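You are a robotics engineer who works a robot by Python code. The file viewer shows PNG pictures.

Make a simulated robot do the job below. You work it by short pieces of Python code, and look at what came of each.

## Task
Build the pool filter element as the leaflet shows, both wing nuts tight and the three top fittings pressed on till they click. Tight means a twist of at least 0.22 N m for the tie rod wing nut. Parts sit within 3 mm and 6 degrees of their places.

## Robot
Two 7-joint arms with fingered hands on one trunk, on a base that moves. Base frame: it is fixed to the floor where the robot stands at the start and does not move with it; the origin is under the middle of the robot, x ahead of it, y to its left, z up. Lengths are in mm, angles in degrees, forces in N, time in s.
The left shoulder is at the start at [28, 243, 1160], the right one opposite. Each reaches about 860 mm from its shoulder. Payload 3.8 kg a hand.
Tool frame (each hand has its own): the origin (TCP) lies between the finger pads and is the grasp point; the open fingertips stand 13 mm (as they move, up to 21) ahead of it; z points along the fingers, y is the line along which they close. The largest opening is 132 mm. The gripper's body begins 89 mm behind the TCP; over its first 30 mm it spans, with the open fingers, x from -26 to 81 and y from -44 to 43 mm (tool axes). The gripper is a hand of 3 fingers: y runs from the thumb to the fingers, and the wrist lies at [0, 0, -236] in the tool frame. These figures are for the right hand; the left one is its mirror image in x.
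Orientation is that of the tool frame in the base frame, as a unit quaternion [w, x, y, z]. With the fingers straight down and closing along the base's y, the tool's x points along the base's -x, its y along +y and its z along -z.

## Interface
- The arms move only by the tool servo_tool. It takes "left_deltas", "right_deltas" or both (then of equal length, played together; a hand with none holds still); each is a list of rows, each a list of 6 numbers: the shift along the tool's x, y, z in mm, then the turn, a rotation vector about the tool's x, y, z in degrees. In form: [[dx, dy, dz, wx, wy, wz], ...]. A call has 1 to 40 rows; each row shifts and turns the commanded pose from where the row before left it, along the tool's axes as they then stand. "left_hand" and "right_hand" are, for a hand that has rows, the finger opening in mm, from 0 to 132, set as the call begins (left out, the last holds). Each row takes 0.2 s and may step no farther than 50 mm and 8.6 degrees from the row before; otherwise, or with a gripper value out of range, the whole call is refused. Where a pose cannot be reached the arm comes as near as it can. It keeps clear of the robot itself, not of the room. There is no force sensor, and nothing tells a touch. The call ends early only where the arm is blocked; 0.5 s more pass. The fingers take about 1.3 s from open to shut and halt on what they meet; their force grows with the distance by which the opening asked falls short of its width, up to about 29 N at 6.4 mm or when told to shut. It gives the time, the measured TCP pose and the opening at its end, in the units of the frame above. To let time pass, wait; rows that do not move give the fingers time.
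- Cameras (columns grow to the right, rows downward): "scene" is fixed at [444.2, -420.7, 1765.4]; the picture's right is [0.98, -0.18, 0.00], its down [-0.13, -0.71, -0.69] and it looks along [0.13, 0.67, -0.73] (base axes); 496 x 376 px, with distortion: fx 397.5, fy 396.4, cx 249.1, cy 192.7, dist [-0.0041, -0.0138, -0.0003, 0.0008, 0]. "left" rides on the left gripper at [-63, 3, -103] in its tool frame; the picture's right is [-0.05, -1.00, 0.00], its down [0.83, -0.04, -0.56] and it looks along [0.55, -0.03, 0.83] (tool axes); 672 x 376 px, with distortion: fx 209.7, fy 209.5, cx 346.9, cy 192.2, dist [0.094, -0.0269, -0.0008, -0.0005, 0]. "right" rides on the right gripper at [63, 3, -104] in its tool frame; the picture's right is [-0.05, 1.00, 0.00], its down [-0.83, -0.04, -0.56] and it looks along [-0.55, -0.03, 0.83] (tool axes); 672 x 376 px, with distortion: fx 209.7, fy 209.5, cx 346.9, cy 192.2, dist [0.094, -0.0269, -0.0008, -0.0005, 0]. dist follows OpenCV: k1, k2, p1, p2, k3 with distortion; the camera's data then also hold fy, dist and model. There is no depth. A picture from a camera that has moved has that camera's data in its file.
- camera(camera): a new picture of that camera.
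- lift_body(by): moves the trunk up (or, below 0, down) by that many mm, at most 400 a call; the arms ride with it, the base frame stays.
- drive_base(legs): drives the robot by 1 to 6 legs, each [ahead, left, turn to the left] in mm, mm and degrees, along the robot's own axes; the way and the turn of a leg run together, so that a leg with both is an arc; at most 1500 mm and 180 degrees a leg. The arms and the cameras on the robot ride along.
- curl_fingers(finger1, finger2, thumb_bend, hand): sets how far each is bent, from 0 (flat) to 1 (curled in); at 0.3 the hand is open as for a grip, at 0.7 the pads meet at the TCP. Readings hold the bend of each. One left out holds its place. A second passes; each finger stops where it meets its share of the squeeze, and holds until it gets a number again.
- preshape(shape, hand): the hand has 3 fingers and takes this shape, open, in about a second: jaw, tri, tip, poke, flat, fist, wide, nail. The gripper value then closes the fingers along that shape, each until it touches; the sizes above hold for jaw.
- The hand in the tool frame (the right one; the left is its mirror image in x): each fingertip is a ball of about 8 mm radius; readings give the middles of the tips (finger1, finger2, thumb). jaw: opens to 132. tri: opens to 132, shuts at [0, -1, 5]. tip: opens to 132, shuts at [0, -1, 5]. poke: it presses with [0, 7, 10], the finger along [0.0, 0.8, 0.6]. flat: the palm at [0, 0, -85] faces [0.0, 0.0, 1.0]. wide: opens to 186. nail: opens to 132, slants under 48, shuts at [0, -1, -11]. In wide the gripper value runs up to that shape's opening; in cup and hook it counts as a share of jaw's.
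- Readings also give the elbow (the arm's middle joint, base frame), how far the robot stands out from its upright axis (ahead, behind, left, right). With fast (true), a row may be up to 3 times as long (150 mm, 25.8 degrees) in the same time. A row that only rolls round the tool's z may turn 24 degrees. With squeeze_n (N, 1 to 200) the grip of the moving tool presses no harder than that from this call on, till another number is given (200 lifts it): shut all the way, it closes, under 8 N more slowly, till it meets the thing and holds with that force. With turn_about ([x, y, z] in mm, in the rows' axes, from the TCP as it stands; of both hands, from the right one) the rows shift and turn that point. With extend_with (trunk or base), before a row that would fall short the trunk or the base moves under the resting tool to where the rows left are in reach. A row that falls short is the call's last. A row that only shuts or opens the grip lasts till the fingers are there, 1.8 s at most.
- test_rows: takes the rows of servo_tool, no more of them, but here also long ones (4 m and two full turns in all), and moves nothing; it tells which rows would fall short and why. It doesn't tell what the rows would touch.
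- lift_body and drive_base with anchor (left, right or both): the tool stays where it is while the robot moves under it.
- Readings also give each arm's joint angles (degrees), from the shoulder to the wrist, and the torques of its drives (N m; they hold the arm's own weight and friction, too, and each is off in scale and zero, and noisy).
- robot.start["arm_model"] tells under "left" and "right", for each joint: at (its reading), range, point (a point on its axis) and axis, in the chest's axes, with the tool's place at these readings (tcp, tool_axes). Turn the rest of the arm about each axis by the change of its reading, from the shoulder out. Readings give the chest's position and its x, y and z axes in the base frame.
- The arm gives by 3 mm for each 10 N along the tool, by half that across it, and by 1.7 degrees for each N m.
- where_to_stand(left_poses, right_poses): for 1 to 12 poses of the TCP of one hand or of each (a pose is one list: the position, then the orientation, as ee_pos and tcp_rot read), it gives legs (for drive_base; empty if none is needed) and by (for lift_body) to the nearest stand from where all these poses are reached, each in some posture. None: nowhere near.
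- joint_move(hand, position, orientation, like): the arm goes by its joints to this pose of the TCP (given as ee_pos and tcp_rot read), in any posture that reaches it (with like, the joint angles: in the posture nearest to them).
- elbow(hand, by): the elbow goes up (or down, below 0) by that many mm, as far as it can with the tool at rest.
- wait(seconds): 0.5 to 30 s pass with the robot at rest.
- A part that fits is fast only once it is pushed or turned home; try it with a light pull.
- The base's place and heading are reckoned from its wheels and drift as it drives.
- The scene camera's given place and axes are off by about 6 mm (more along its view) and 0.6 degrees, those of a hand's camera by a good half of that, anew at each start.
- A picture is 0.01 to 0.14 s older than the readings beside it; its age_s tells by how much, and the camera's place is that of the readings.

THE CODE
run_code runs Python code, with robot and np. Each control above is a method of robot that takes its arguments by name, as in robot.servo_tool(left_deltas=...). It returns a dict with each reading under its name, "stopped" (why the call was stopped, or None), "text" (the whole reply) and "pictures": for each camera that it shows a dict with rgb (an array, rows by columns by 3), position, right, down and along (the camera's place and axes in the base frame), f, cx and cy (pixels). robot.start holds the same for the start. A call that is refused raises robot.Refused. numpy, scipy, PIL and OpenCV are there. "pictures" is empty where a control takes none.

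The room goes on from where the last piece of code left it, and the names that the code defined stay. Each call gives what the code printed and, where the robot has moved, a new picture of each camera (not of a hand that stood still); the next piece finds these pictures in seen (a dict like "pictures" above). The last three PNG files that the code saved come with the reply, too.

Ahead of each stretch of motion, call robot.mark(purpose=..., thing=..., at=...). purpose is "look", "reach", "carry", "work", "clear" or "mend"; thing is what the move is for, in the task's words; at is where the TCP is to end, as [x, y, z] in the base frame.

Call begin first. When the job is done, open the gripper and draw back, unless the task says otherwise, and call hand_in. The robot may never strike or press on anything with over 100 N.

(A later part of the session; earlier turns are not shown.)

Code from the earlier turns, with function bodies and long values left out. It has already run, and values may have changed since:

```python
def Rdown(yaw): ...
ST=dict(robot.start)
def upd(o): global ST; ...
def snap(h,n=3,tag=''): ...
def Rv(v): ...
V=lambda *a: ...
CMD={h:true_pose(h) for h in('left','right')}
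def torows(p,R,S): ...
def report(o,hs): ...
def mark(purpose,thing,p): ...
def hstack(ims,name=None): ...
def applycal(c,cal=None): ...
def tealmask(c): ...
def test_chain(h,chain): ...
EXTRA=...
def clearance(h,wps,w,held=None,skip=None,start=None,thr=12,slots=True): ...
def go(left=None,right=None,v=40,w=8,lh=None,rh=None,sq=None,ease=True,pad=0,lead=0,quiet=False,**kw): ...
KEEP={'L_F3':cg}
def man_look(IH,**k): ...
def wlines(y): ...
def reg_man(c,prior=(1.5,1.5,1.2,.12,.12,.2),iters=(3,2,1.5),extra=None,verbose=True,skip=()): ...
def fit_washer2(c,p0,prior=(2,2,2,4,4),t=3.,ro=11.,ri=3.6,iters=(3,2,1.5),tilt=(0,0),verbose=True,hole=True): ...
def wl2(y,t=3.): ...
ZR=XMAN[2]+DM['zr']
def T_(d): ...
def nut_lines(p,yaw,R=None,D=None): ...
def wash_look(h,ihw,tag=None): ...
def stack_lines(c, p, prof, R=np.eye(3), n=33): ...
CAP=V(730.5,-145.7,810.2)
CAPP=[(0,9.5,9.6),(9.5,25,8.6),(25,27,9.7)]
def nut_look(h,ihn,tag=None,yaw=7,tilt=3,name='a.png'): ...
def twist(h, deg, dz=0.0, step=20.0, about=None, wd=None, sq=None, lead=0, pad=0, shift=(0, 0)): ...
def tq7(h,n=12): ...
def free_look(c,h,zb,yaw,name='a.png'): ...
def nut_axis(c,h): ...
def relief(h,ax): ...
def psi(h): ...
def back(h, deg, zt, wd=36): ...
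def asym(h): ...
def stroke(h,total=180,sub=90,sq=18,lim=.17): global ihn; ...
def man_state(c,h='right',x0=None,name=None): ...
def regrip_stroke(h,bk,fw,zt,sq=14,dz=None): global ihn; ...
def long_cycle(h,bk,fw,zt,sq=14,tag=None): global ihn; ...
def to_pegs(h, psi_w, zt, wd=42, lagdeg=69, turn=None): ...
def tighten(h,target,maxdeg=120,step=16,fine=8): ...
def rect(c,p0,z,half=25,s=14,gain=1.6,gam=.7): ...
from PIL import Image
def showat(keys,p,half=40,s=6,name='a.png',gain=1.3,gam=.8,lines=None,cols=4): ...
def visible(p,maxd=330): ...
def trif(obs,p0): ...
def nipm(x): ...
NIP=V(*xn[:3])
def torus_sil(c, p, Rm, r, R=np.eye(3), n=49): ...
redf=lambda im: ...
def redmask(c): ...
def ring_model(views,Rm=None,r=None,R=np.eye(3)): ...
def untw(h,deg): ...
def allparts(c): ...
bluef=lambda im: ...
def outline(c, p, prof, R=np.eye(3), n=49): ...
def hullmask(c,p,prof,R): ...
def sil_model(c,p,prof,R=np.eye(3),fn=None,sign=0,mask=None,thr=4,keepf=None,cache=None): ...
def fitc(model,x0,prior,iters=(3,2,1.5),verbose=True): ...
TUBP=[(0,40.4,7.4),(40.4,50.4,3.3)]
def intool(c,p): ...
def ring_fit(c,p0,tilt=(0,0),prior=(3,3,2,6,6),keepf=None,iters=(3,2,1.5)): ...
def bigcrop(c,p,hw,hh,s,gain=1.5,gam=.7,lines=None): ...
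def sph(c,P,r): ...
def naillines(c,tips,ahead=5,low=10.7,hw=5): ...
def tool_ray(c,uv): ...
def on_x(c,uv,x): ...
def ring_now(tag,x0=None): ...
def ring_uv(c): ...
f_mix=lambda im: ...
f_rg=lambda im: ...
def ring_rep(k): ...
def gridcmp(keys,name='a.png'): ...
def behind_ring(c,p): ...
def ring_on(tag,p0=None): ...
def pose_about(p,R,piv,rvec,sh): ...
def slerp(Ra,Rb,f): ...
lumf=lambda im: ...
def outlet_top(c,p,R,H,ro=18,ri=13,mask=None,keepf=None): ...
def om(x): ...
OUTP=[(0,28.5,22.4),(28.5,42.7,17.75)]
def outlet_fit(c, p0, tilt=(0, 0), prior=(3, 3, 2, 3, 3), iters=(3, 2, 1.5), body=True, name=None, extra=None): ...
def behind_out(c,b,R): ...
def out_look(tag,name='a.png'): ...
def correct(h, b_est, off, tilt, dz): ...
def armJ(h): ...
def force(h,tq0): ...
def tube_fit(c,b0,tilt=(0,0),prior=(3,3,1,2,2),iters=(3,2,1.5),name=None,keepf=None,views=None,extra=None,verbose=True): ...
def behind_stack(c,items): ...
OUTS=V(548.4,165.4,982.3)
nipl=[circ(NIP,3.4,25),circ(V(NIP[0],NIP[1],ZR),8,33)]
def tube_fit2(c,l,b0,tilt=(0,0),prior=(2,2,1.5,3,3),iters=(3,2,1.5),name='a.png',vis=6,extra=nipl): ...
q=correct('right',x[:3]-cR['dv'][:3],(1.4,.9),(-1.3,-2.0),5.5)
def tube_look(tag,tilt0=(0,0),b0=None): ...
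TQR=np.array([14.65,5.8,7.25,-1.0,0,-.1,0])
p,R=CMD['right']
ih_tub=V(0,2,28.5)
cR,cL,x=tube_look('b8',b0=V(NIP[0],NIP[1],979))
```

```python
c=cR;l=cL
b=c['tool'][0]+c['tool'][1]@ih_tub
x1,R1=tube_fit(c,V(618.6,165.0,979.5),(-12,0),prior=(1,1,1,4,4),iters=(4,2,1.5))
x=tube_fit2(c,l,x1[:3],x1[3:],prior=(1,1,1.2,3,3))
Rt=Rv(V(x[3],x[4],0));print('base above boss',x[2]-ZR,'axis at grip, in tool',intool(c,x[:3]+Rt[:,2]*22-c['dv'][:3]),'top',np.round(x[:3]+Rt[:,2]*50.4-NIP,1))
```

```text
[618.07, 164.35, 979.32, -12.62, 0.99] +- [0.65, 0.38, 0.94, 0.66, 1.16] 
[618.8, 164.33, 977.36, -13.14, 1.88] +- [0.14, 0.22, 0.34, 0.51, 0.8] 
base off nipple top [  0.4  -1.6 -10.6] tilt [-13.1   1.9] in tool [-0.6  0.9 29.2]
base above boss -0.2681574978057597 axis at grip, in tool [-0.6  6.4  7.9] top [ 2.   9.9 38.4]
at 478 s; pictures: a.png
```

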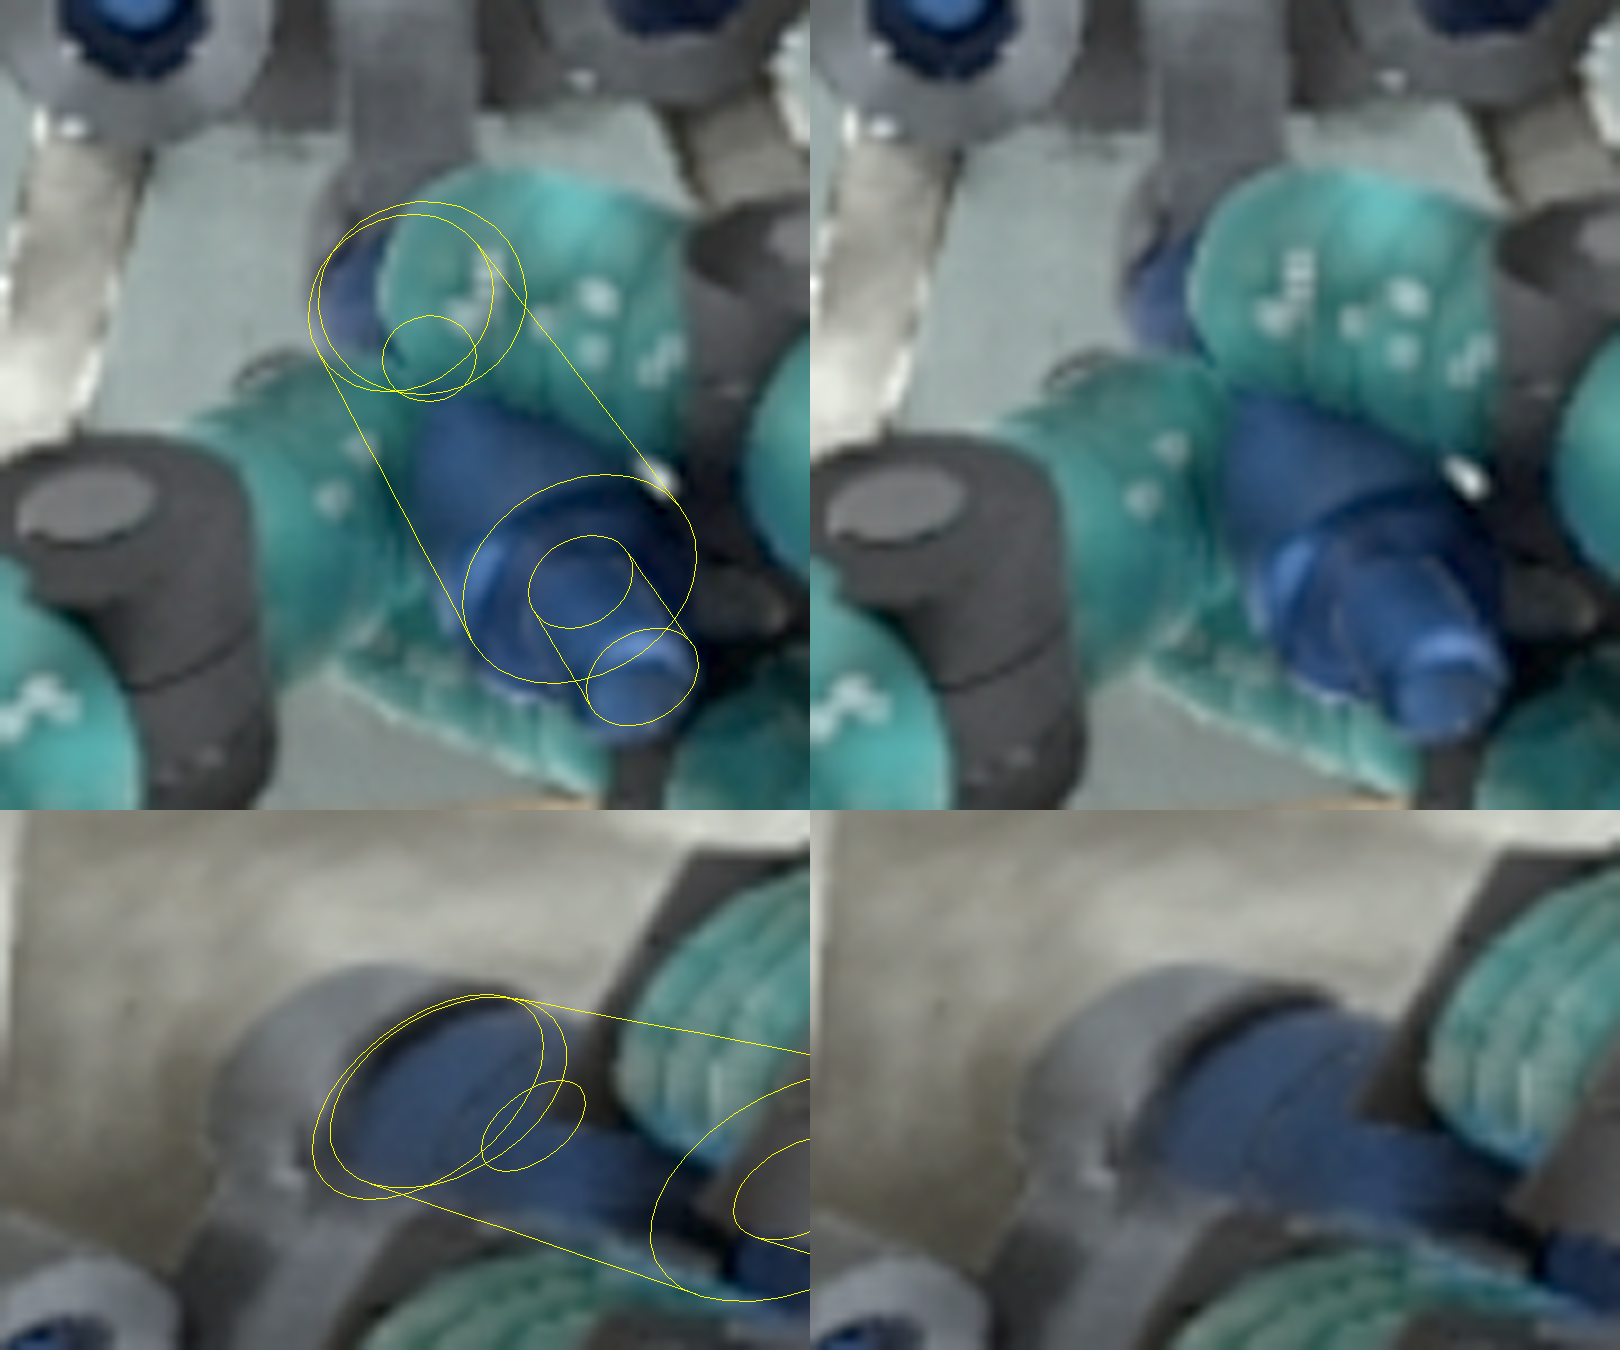

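```python
p,R=CMD['right']
piv=p+V(0,3.4,0);piv[2]=p[2]+5.9+1.3-22.5   # about 6 mm up the nipple
rt=V(11,-1.2,0)
S=[pose_about(p,R,piv,rt*.3,V(0,0,.8)),pose_about(p,R,piv,rt*.7,V(0,0,.3)),pose_about(p,R,piv,rt,V(0,0,-.7)),pose_about(p,R,piv,rt,V(0,0,-2))]
print([np.round(s[0]-p,1).tolist() for s in S],robot.test_rows(right_deltas=torows(p,R,S))['text'][:60])
o=upd(robot.servo_tool(right_deltas=torows(p,R,S),squeeze_n=7));CMD['right']=S[-1];report(o,['right'])
print('force',force('right',TQR))
def tube_look(tag,tilt0=(0,0),b0=None):
    c=applycal(snap('right',n=4));KEEP['R_'+tag]=c;l=applycal(snap('left',n=4));KEEP['L_'+tag]=l
    for v in (c,l): reg_man(v,extra=behind_stack(v,[(OUTS,OUTP,np.eye(3)),(b0,TUBP,np.eye(3))]),skip=('sp','si'))
    x1,_=tube_fit(c,b0,tilt0,prior=(1.5,1.5,1,4,4),iters=(4,2,1.5))
    x=tube_fit2(c,l,x1[:3],x1[3:]);print('base above boss',round(x[2]-ZR,1));return c,l,x
cR,cL,x=tube_look('b9',(-1,0),V(NIP[0],NIP[1],978.5))
```

```text
[[-0.1, -0.9, 0.6], [-0.2, -2.0, -0.3], [-0.3, -2.9, -1.6], [-0.3, -2.9, -2.9]] every row is in reach
right fingertips at the last pose, as 
right t=478.8 at [ 618.8  158.4 1001.8] err [ 0.8 -0.6  5.4] rot [-0.0, -0.0, 0.1] read- [-0.5  1.2  0.9] w 0.2 tips [[11.8, 8.3, 5.2], [-11.9, 2.7, 3.1], [0.0, -3.2, 1.7]]
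    j [98.0, 42.9, -64.8, 99.9, 97.0, -85.4, -12.0] tq [11.6, 4.41, 4.9, -0.79, -0.26, 0.19, 0.05] chest [ 178.7  155.6 1163.1]
force [-1.  -2.6  8.1]
reg_man right [0.14, 0.46, 1.34, 0.01, 0.05, 0.18]
reg_man left [-0.37, 0.32, 1.15, -0.05, -0.0, 0.15]
[618.44, 164.3, 978.63, -2.2, 0.22] +- [0.57, 0.5, 0.94, 0.83, 0.96] 
[619.01, 164.91, 976.7, -2.32, 0.3] +- [0.15, 0.23, 0.27, 0.58, 0.73] 
base off nipple top [  0.6  -1.  -11.3] tilt [-2.3  0.3] in tool [-0.5  0.3 27.2]
base above boss -0.9
at 479 s; pictures: scene, right, a.png
```

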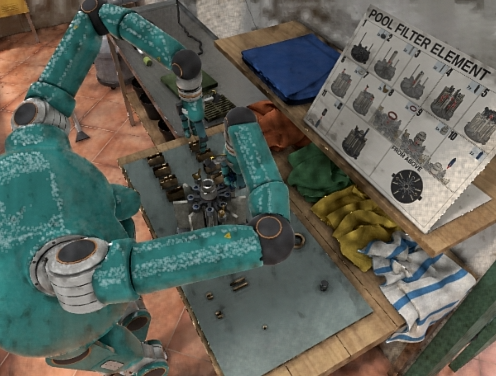

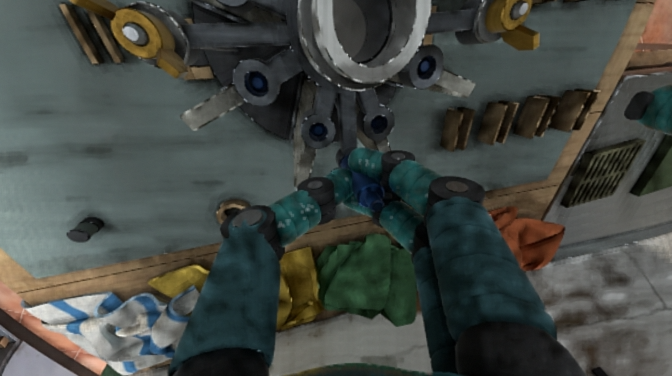

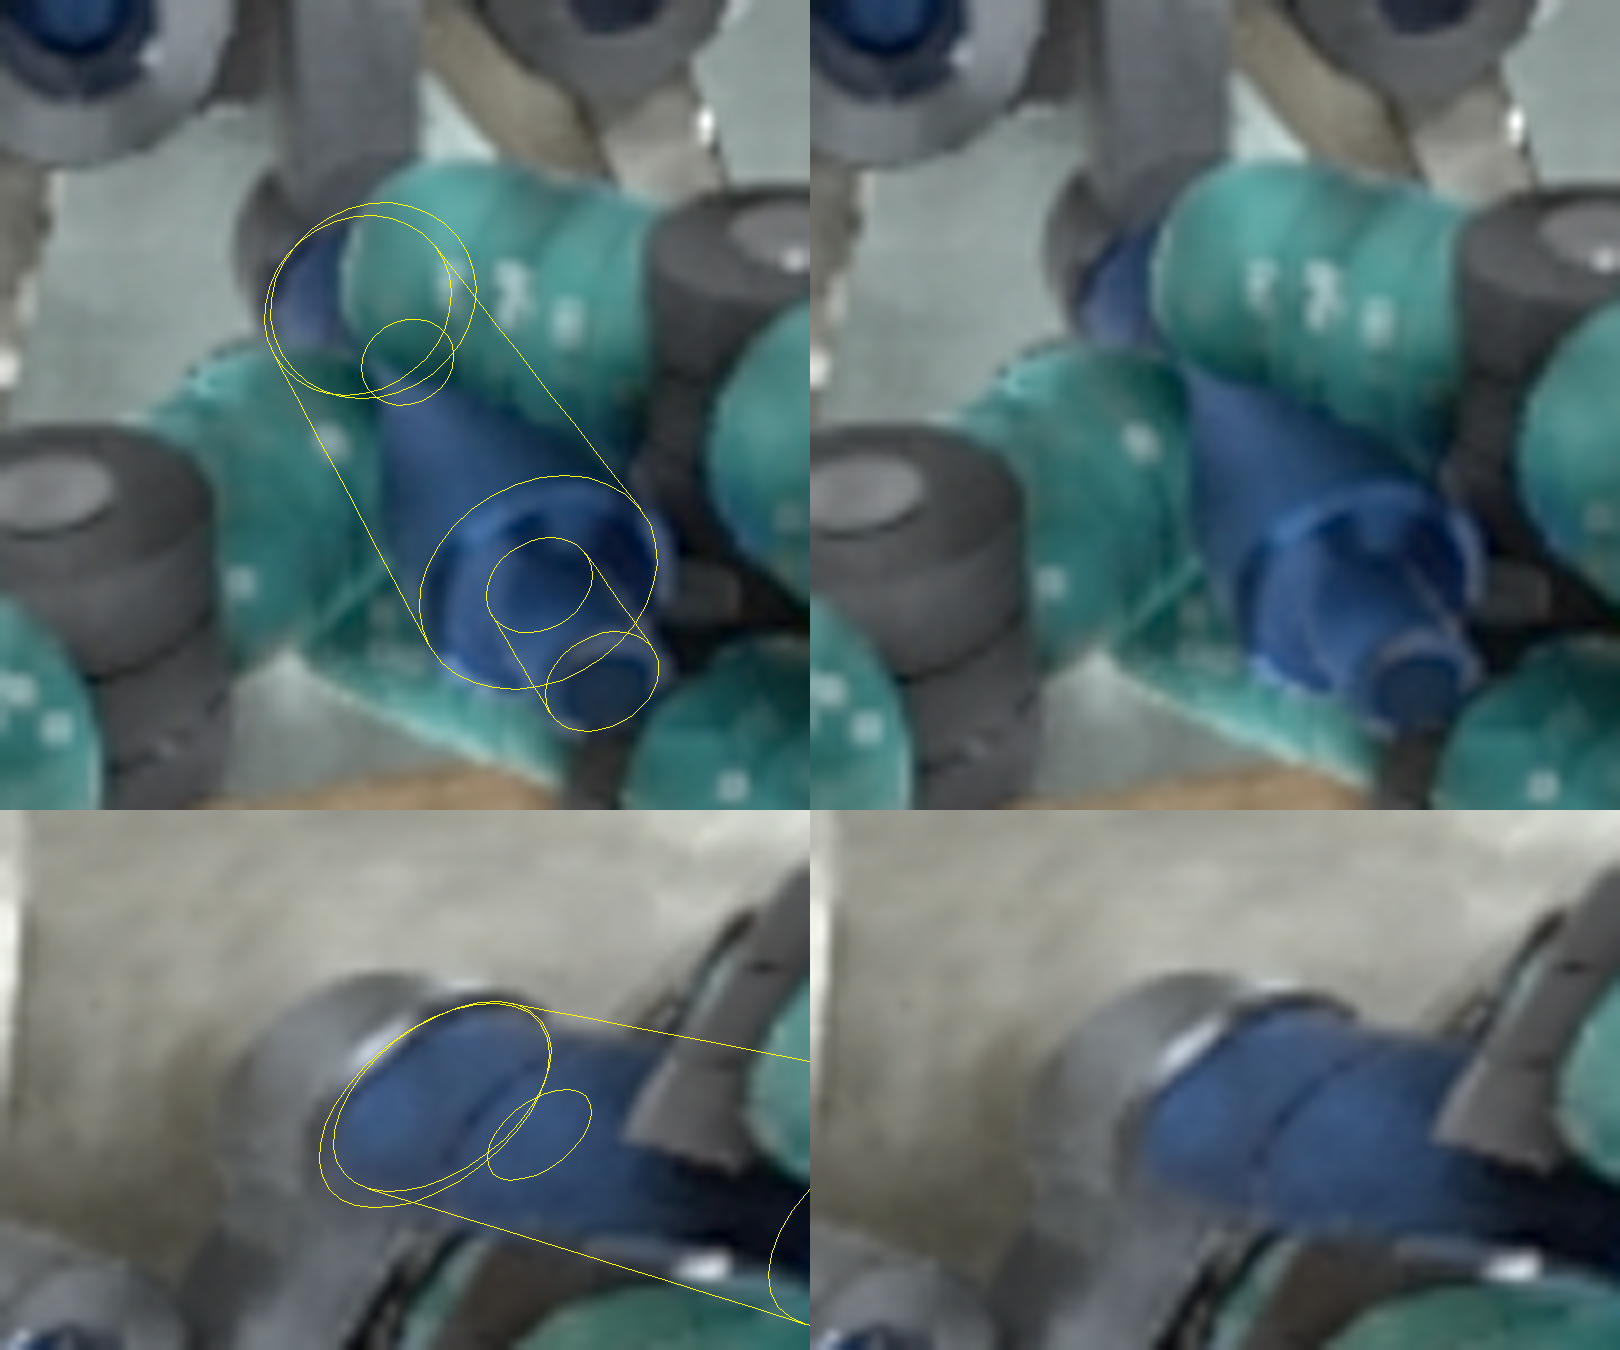

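```python
p,R=CMD['right']
go(right=[(p+V(0,-.5,-3.5),R)],v=2.5)
print('force',force('right',TQR))
cR,cL,x=tube_look('b10',(-2,0),V(NIP[0],NIP[1]-.5,977.6))
```

```text
right t=479.3 at [ 618.1  158.8 1001.1] err [0.1 0.3 8.2] rot [0.29, -0.19, 0.12] read- [0.3 0.9 1.3] w 0.3 tips [[11.8, 8.3, 5.2], [-11.9, 2.7, 3.1], [0.4, -4.9, 2.3]]
    j [97.8, 43.0, -64.7, 100.1, 96.8, -85.2, -12.0] tq [9.47, 3.75, 2.99, -0.4, -0.33, -0.18, -0.03] chest [ 178.7  155.8 1163.2]
force [-0.5 -2.4 13.2]
reg_man right [0.85, 0.14, 1.61, -0.04, 0.01, 0.04]
reg_man left [-0.07, -0.13, 0.83, -0.01, -0.03, -0.09]
[618.82, 163.86, 977.62, -2.71, 0.53] +- [0.6, 0.47, 0.95, 0.83, 0.99] 
[618.84, 164.6, 975.93, -2.56, 1.84] +- [0.15, 0.23, 0.31, 0.58, 0.79] 
base off nipple top [  0.4  -1.3 -12.1] tilt [-2.6  1.8] in tool [-0.2 -0.3 27.4]
base above boss -1.7
at 479 s; pictures: scene, a.png
```

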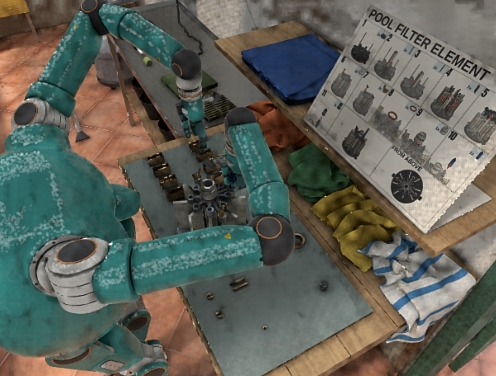

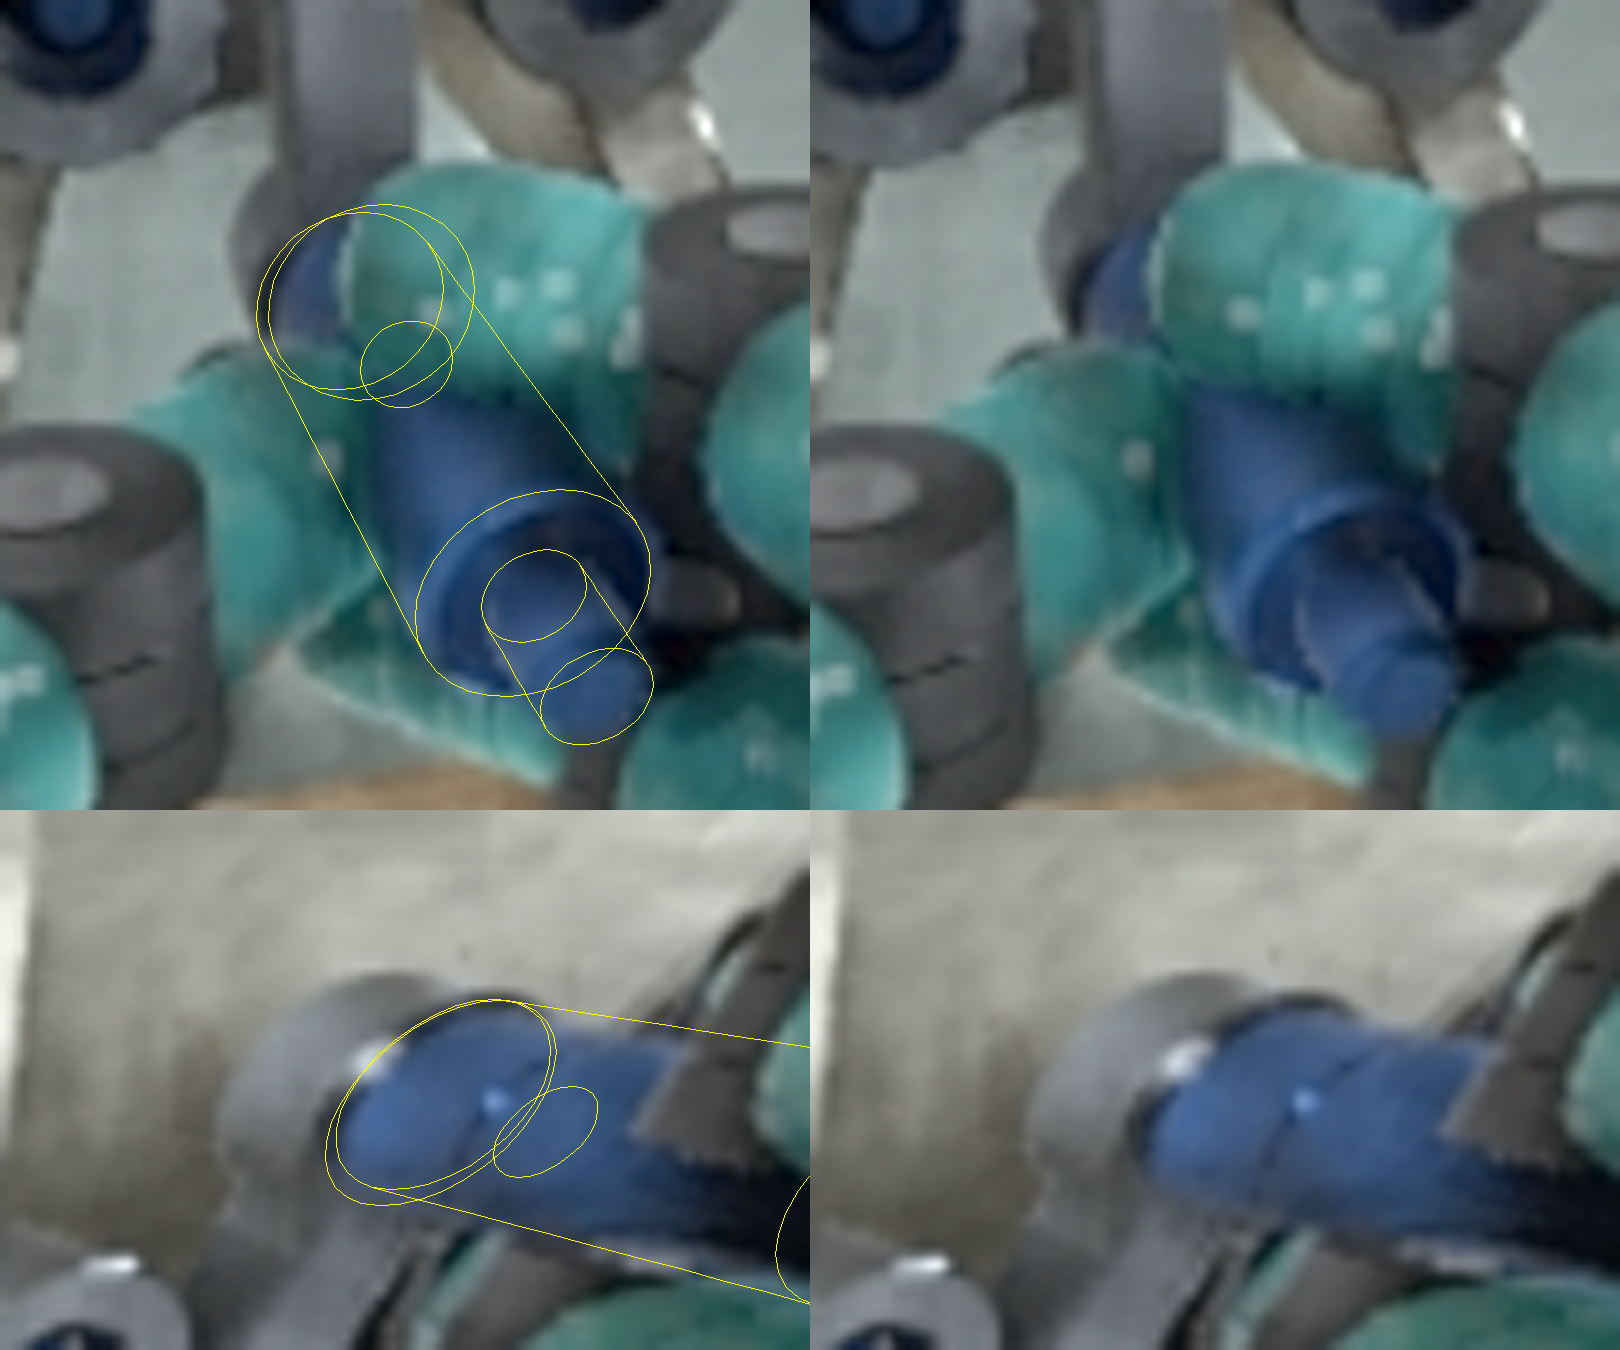

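```python
p,R=CMD['right']
go(right=[(p+V(0,0,7.3),R)],v=3.5)
print('force',force('right',TQR))
cR,cL,x=tube_look('b11',(-1,0),V(NIP[0],NIP[1]-.5,977.6))
```

```text
right t=480.3 at [ 618.1  159.6 1001.8] err [0.1 1.1 1.5] rot [-0.13, 0.11, 0.14] read- [ 0.3 -0.2  1. ] w 0.0 tips [[11.8, 8.3, 5.2], [-11.9, 2.7, 3.1], [0.4, -4.9, 2.3]]
    j [98.1, 42.9, -64.7, 99.8, 97.1, -85.7, -12.1] tq [15.77, 5.42, 7.83, -2.01, -0.59, 0.24, 0.05] chest [ 178.6  156.1 1163.3]
force [-2.7 -1.6 -0.7]
reg_man right [0.88, -0.9, 1.39, 0.07, 0.02, 0.03]
reg_man left [-0.15, 0.2, 1.08, -0.03, -0.04, -0.02]
[618.48, 165.81, 977.66, 0.54, 0.3] +- [0.74, 0.68, 0.95, 0.94, 1.12] 
[619.07, 165.88, 977.15, 0.36, 0.08] +- [0.15, 0.31, 0.32, 0.66, 0.72] 
base off nipple top [  0.7  -0.1 -10.8] tilt [0.4 0.1] in tool [-0.5  1.5 26.9]
base above boss -0.5
at 480 s; pictures: scene, a.png
```

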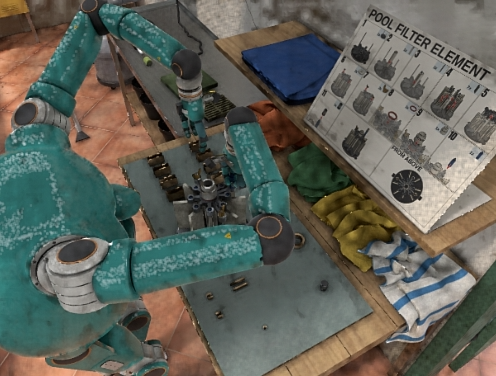

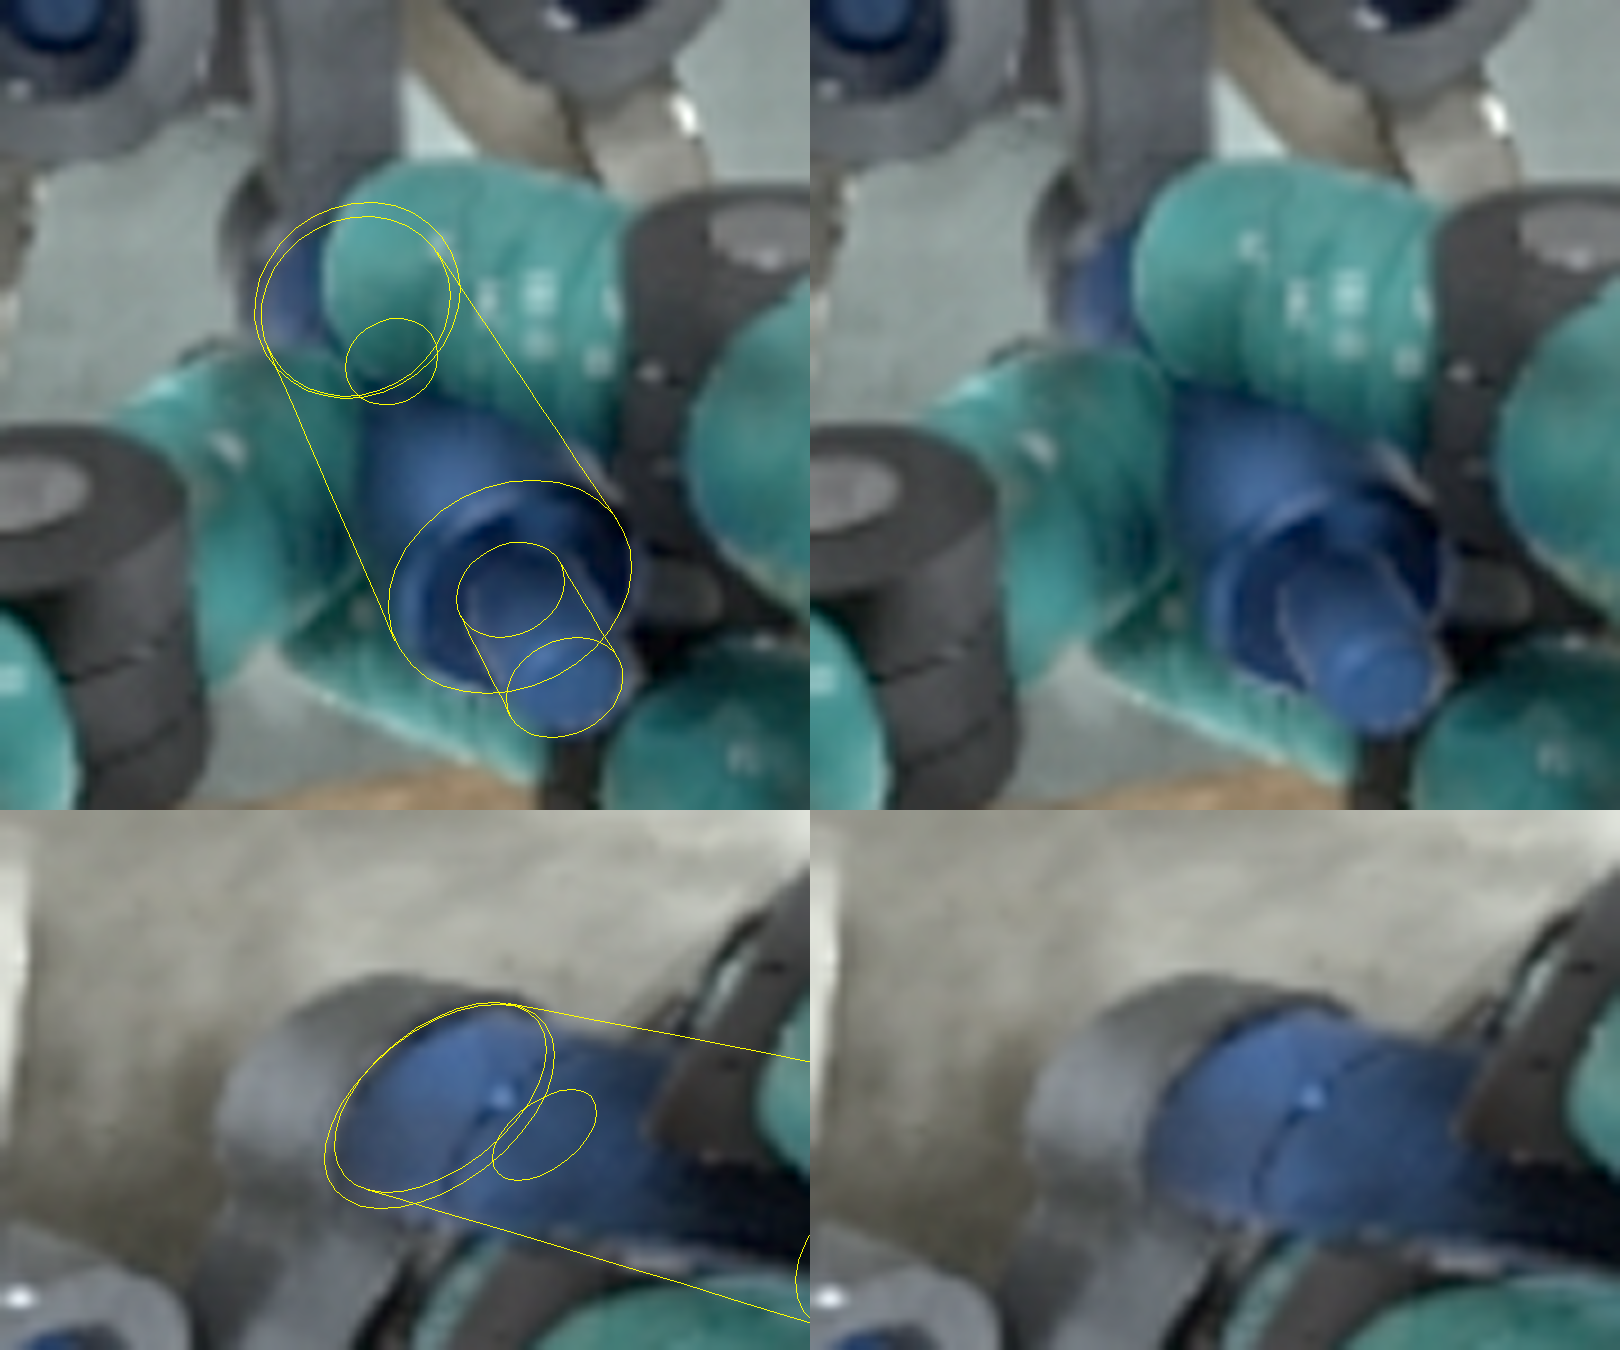

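```python
tq=np.array(ST['right_joint torques'])
p,R=CMD['right']
go(right=[(p+V(0,0,2.2),R)],v=3.5)
print('force',force('right',TQR),'change',force('right',tq))
cR,cL,x=tube_look('b12',(0,0),V(NIP[0],NIP[1],977.8))
```

```text
right t=480.9 at [ 617.4  159.2 1003.7] err [-0.6  0.7  1.3] rot [-0.23, 0.02, 0.18] read- [ 0.6 -1.6 -0.2] w 0.0 tips [[11.6, 8.0, 6.0], [-12.2, 1.8, 3.4], [0.4, -4.9, 2.3]]
    j [98.2, 42.9, -64.7, 100.0, 97.1, -85.8, -11.8] tq [18.04, 5.65, 10.17, -1.24, -0.03, 0.52, 0.07] chest [ 179.   156.3 1163.6]
force [-0.5 -1.7 -7.1] change [ 2.2 -0.1 -6.4]
reg_man right [1.44, -1.07, 0.73, -0.07, -0.0, -0.16]
reg_man left [0.9, 0.24, 1.22, -0.09, -0.0, -0.05]
[618.76, 164.1, 977.87, -2.05, 1.19] +- [0.69, 0.55, 0.95, 0.9, 1.04] 
[618.95, 164.39, 976.97, -2.15, 1.88] +- [0.14, 0.26, 0.29, 0.59, 0.78] 
base off nipple top [  0.5  -1.5 -11. ] tilt [-2.2  1.9] in tool [-0.5  0.4 28.2]
base above boss -0.7
at 481 s; pictures: scene, a.png
```

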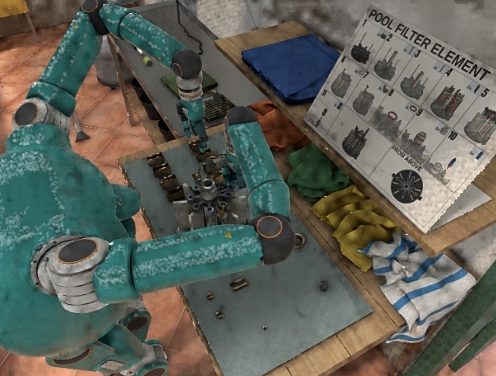

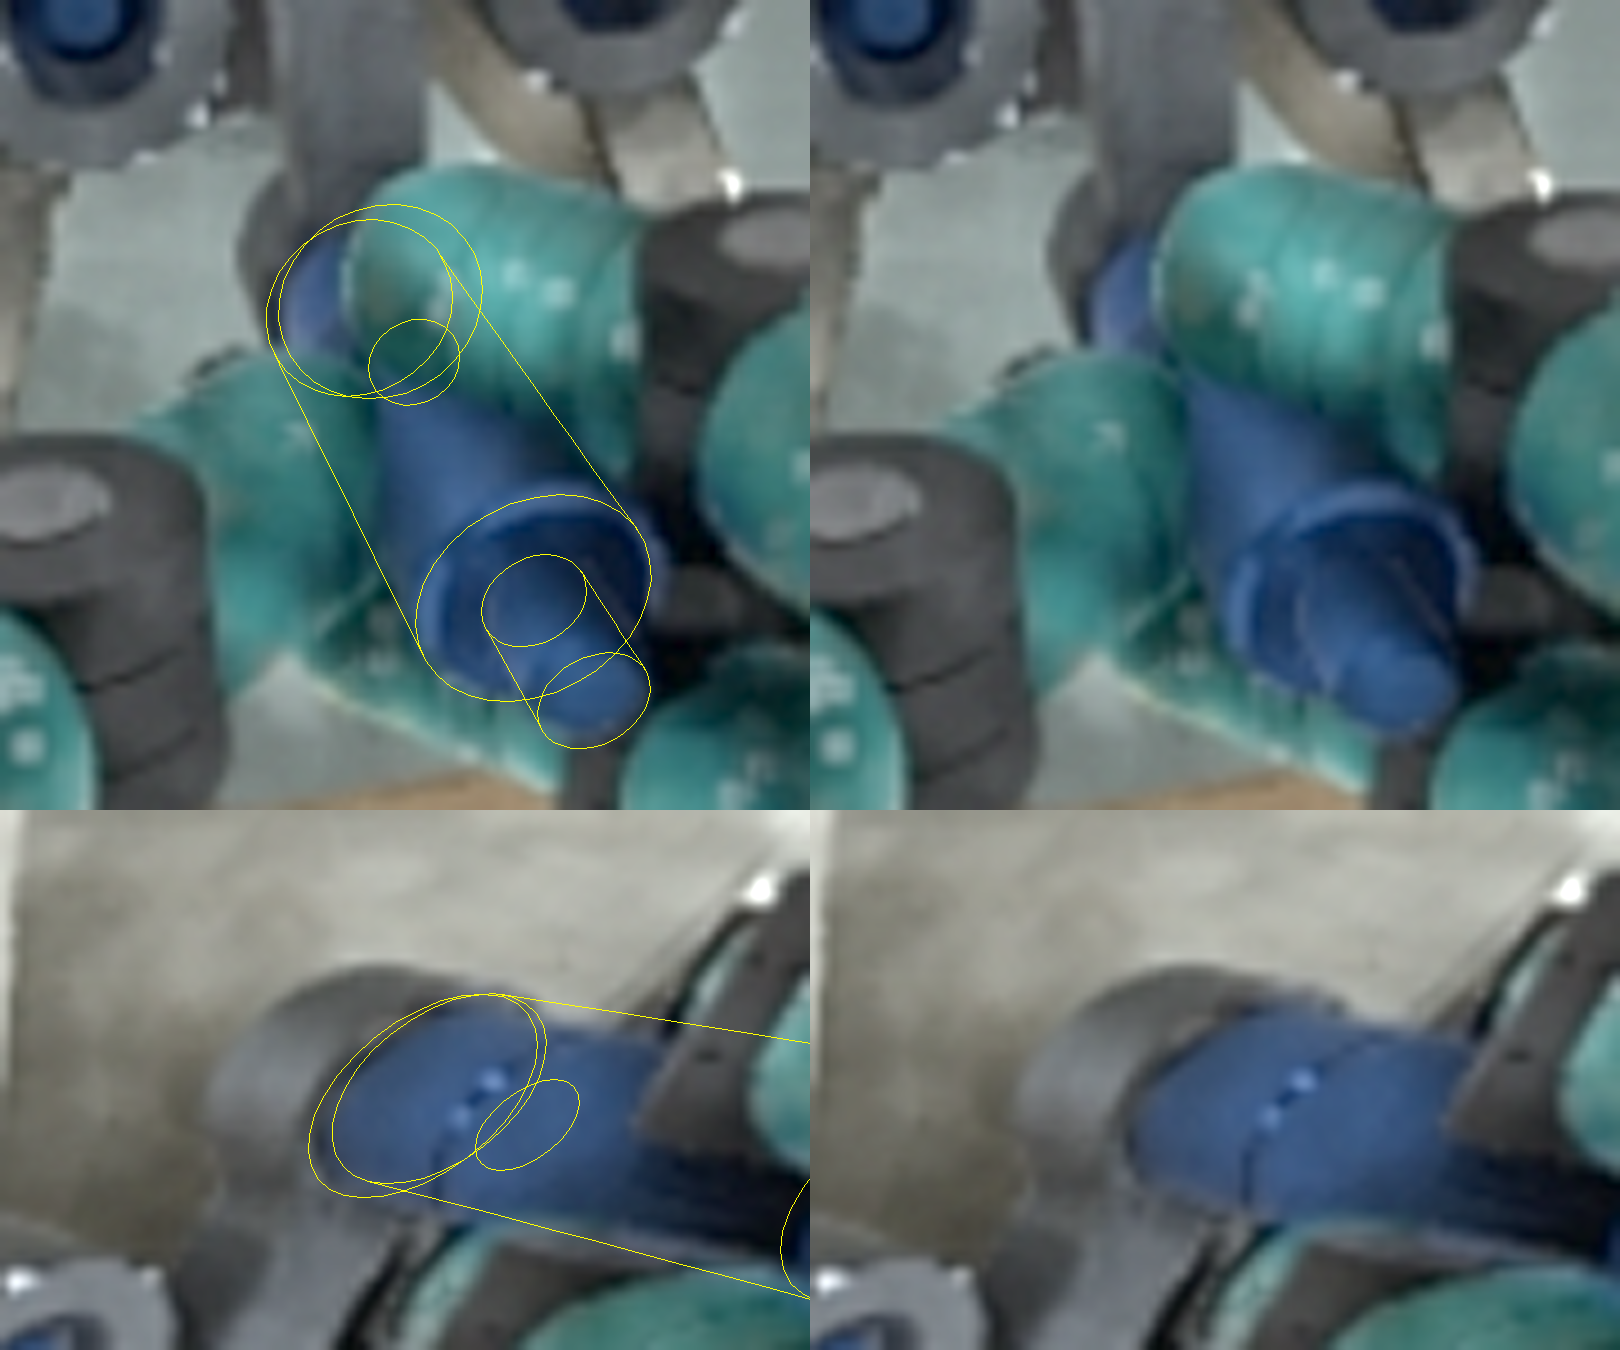

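```python
p,R=CMD['right']
R0=Rdown(0)
q=p+V(0,0,-3.2)
top=V(620,164,1052)
mark('clear','air bleed tube',top)
S=[(q,R),(q,R),(q,R),(q,R),(q+V(.3,2,6),slerp(R,R0,.25)),(q+V(.6,4,20),slerp(R,R0,.6)),(q+V(1,5,40),slerp(R,R0,.9)),(top,R0)]
o=upd(robot.servo_tool(right_deltas=torows(p,R,S[:1])))
o=upd(robot.servo_tool(right_deltas=torows(q,R,S[1:]),right_hand=36));CMD['right']=S[-1];report(o,['right'])
cR=applycal(snap('right',n=4));KEEP['R_b13']=cR;cL=applycal(snap('left',n=4));KEEP['L_b13']=cL
b0=V(NIP[0],NIP[1],ZR)
for v in (cR,cL): reg_man(v,extra=behind_stack(v,[(OUTS,OUTP,np.eye(3)),(b0,TUBP,np.eye(3))]),skip=('sp','si'))
x,Rt=tube_fit(cR,b0,(0,0),prior=(1.5,1.5,1.5,3,3),views=[cL])
print('base',np.round(x[:3]-b0,2),'top',np.round(x[:3]+Rt[:,2]*50.4,2))
L=lambda v:stack_lines(v,x[:3],TUBP,Rt)+nipl
Image.fromarray(np.vstack([np.hstack([np.array(bigcrop(cR,b0+V(0,0,28),60,32,7,1.7,.7,l_)) for l_ in (L(cR),None)]),np.hstack([np.array(bigcrop(cL,b0+V(0,0,28),60,32,7,1.5,.75,l_)) for l_ in (L(cL),None)])])).save('a.png')
```

```text
right t=484.0 at [ 619.8  163.5 1055.4] err [-0.2 -0.5  3.4] rot [-0.01, 0.28, 0.33] read- [-0.9  0.2 -0.4] w 37.3 tips [[11.8, 27.6, 4.9], [-11.9, 25.6, 4.9], [0.4, -27.4, 3.6]]
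    j [109.4, 36.2, -67.5, 90.7, 101.1, -98.1, -10.8] tq [14.55, 4.87, 6.73, -1.76, -0.02, -0.14, 0.01] chest [ 179.2  155.7 1164.3]
reg_man right [-0.2, -0.47, 1.5, -0.06, 0.03, -0.2]
reg_man left [0.59, -0.54, 1.19, -0.01, -0.04, -0.08]
[618.35, 165.77, 977.59, 0.05, 0.03] +- [0.11, 0.2, 0.21, 0.36, 0.21] 
base [-0.1 -0.2 -0. ] top [ 618.4  165.7 1028. ]
at 484 s; pictures: scene, right, a.png
```

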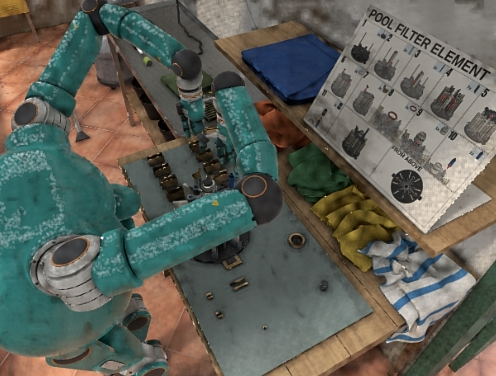

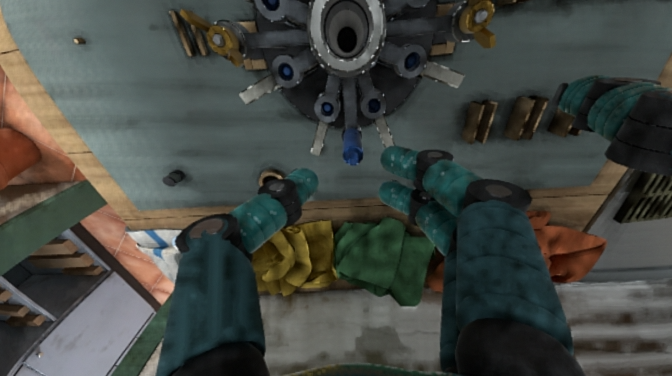

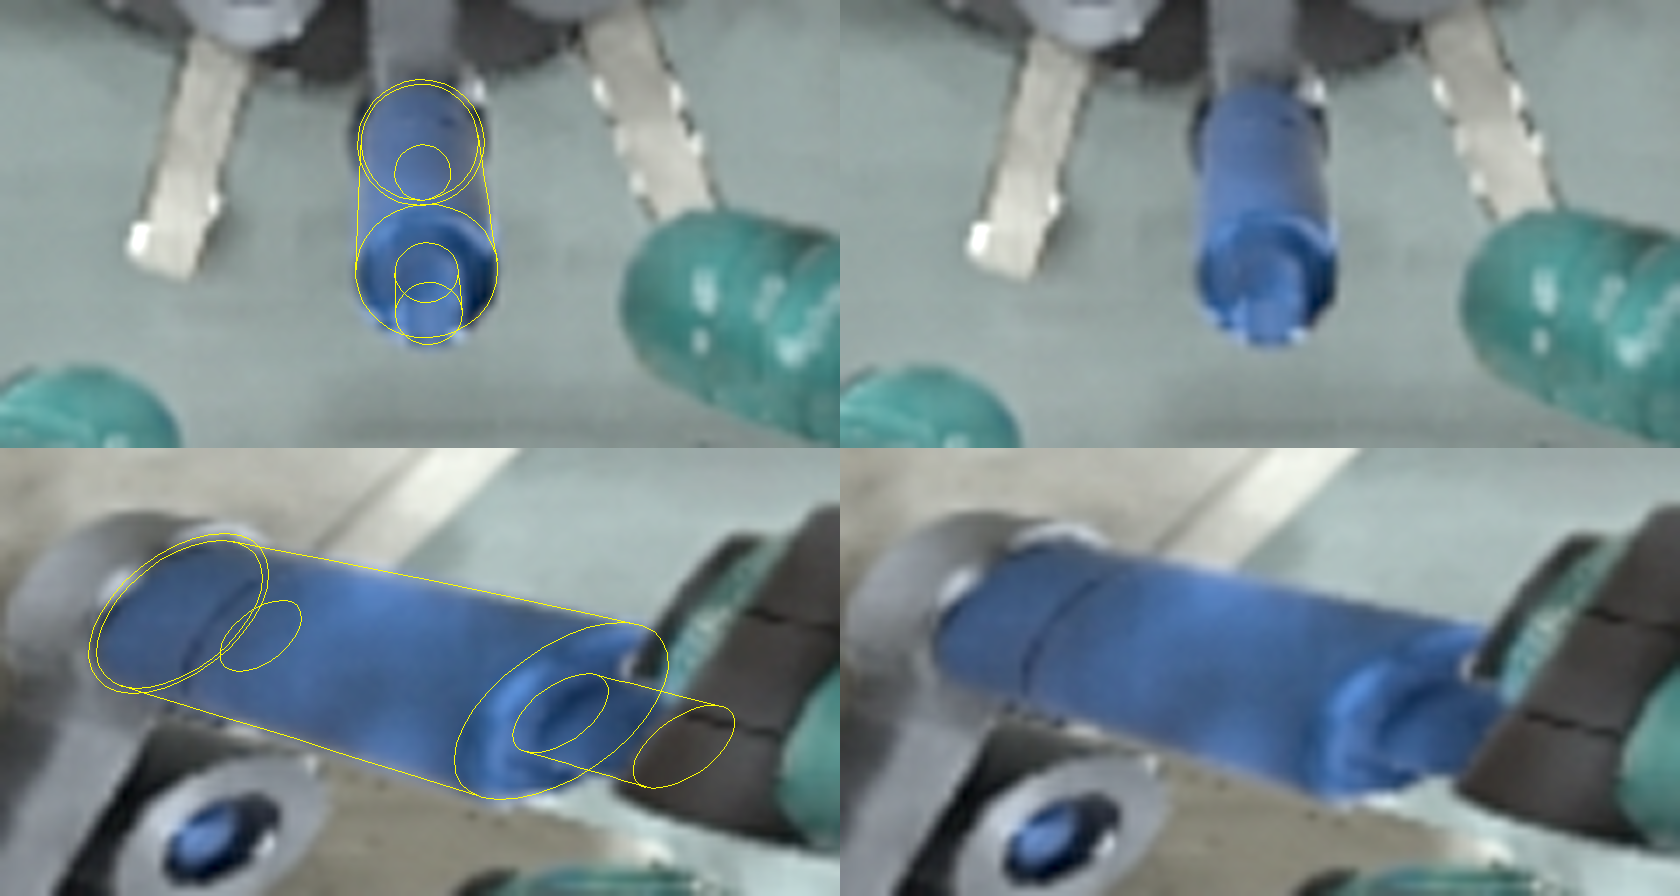

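```python
TUBS=V(618.38,165.8,977.6)
EXTRA['tube']=(V(618.4,165.8,0),7.6,977,1028.5)
R=Rdown(0)
wr=[(V(640,90,1052),R,40),(V(712,-120,950),R,50),(V(728,-147.5,868),R)]
clearance('right',wr+[(V(731.5,-148,833),R)],34,thr=30);test_chain('right',[wr,[(V(731.5,-148,830),R)]])
mark('reach','strainer cap',CAP+V(1,-2.3,23))
go(right=wr,v=38,rh=32)
cR=applycal(snap('right',n=4));KEEP['R_c1']=cR
darkf=lambda im:-im.mean(-1)
def cap_fit(c,b0,tilt=(0,0),prior=(3,3,1,2,2),iters=(3,2,1.5),views=None,keepf=None,verbose=True):
    vs=[c]+(views or []);chs=[{} for _ in vs];mks=[tealmask(v) for v in vs]
    def m(x):
        R=Rv(V(x[3],x[4],0));out=[]
        for j,(v,ch,mk) in enumerate(zip(vs,chs,mks)): out+=sil_model(v,x[:3],CAPP,R,fn=darkf,sign=1,mask=mk,cache=ch,keepf=(keepf if j else None),thr=3)
        return out
    x=fitc(m,np.r_[b0,tilt],prior,iters=iters,verbose=verbose);return x,Rv(V(x[3],x[4],0))
x,Rc=cap_fit(cR,CAP,prior=(3,3,.7,.1,.1),iters=(4,2,1.5));print('in tool',intool(cR,x[:3]))
hstack([bigcrop(cR,x[:3]+V(0,0,13),35,35,10,1.8,.7,stack_lines(cR,x[:3],CAPP)),bigcrop(cR,x[:3]+V(0,0,13),35,35,10,1.8,.7)],'a.png')
cL=applycal(snap('left',n=4));KEEP['L_c1']=cL
reg_man(cL,extra=behind_stack(cL,[(OUTS,OUTP,np.eye(3)),(TUBS,TUBP,np.eye(3))]),skip=('sp','si'))
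Image.fromarray(np.vstack([np.array(bigcrop(cL,TUBS+V(0,0,30),65,32,10,1.5,.75,l_)) for l_ in (stack_lines(cL,TUBS,TUBP),None)])).save('b.png')
```

```text
clear: {'hand-cap': 6.6, 'hand-tube': 10.3, 'hand-shelf': 26.4}
4 every row is in reach
right t=486.8 at [ 728.2 -146.5  869.3] err [0.2 1.  1.3] rot [-0.01, 0.19, 0.42] read- [ 1.2 -1.4  0.1] w 32.7 tips [[12.3, 24.2, 5.4], [-12.2, 24.7, 5.2], [0.6, -24.7, 4.4]]
    j [82.1, 62.5, -72.1, 79.0, 89.5, -81.0, -56.1] tq [14.32, 7.74, 6.79, -0.28, -0.06, -0.1, 0.07] chest [ 178.9  155.5 1164.6]
[729.97, -144.95, 810.97, -0.02, -0.01] +- [0.27, 0.09, 0.56, 0.1, 0.1] 
in tool [-1.9  1.5 58.3]
reg_man left [0.72, -0.77, 0.94, -0.07, 0.01, -0.02]
at 487 s; pictures: scene, right, a.png, b.png
```

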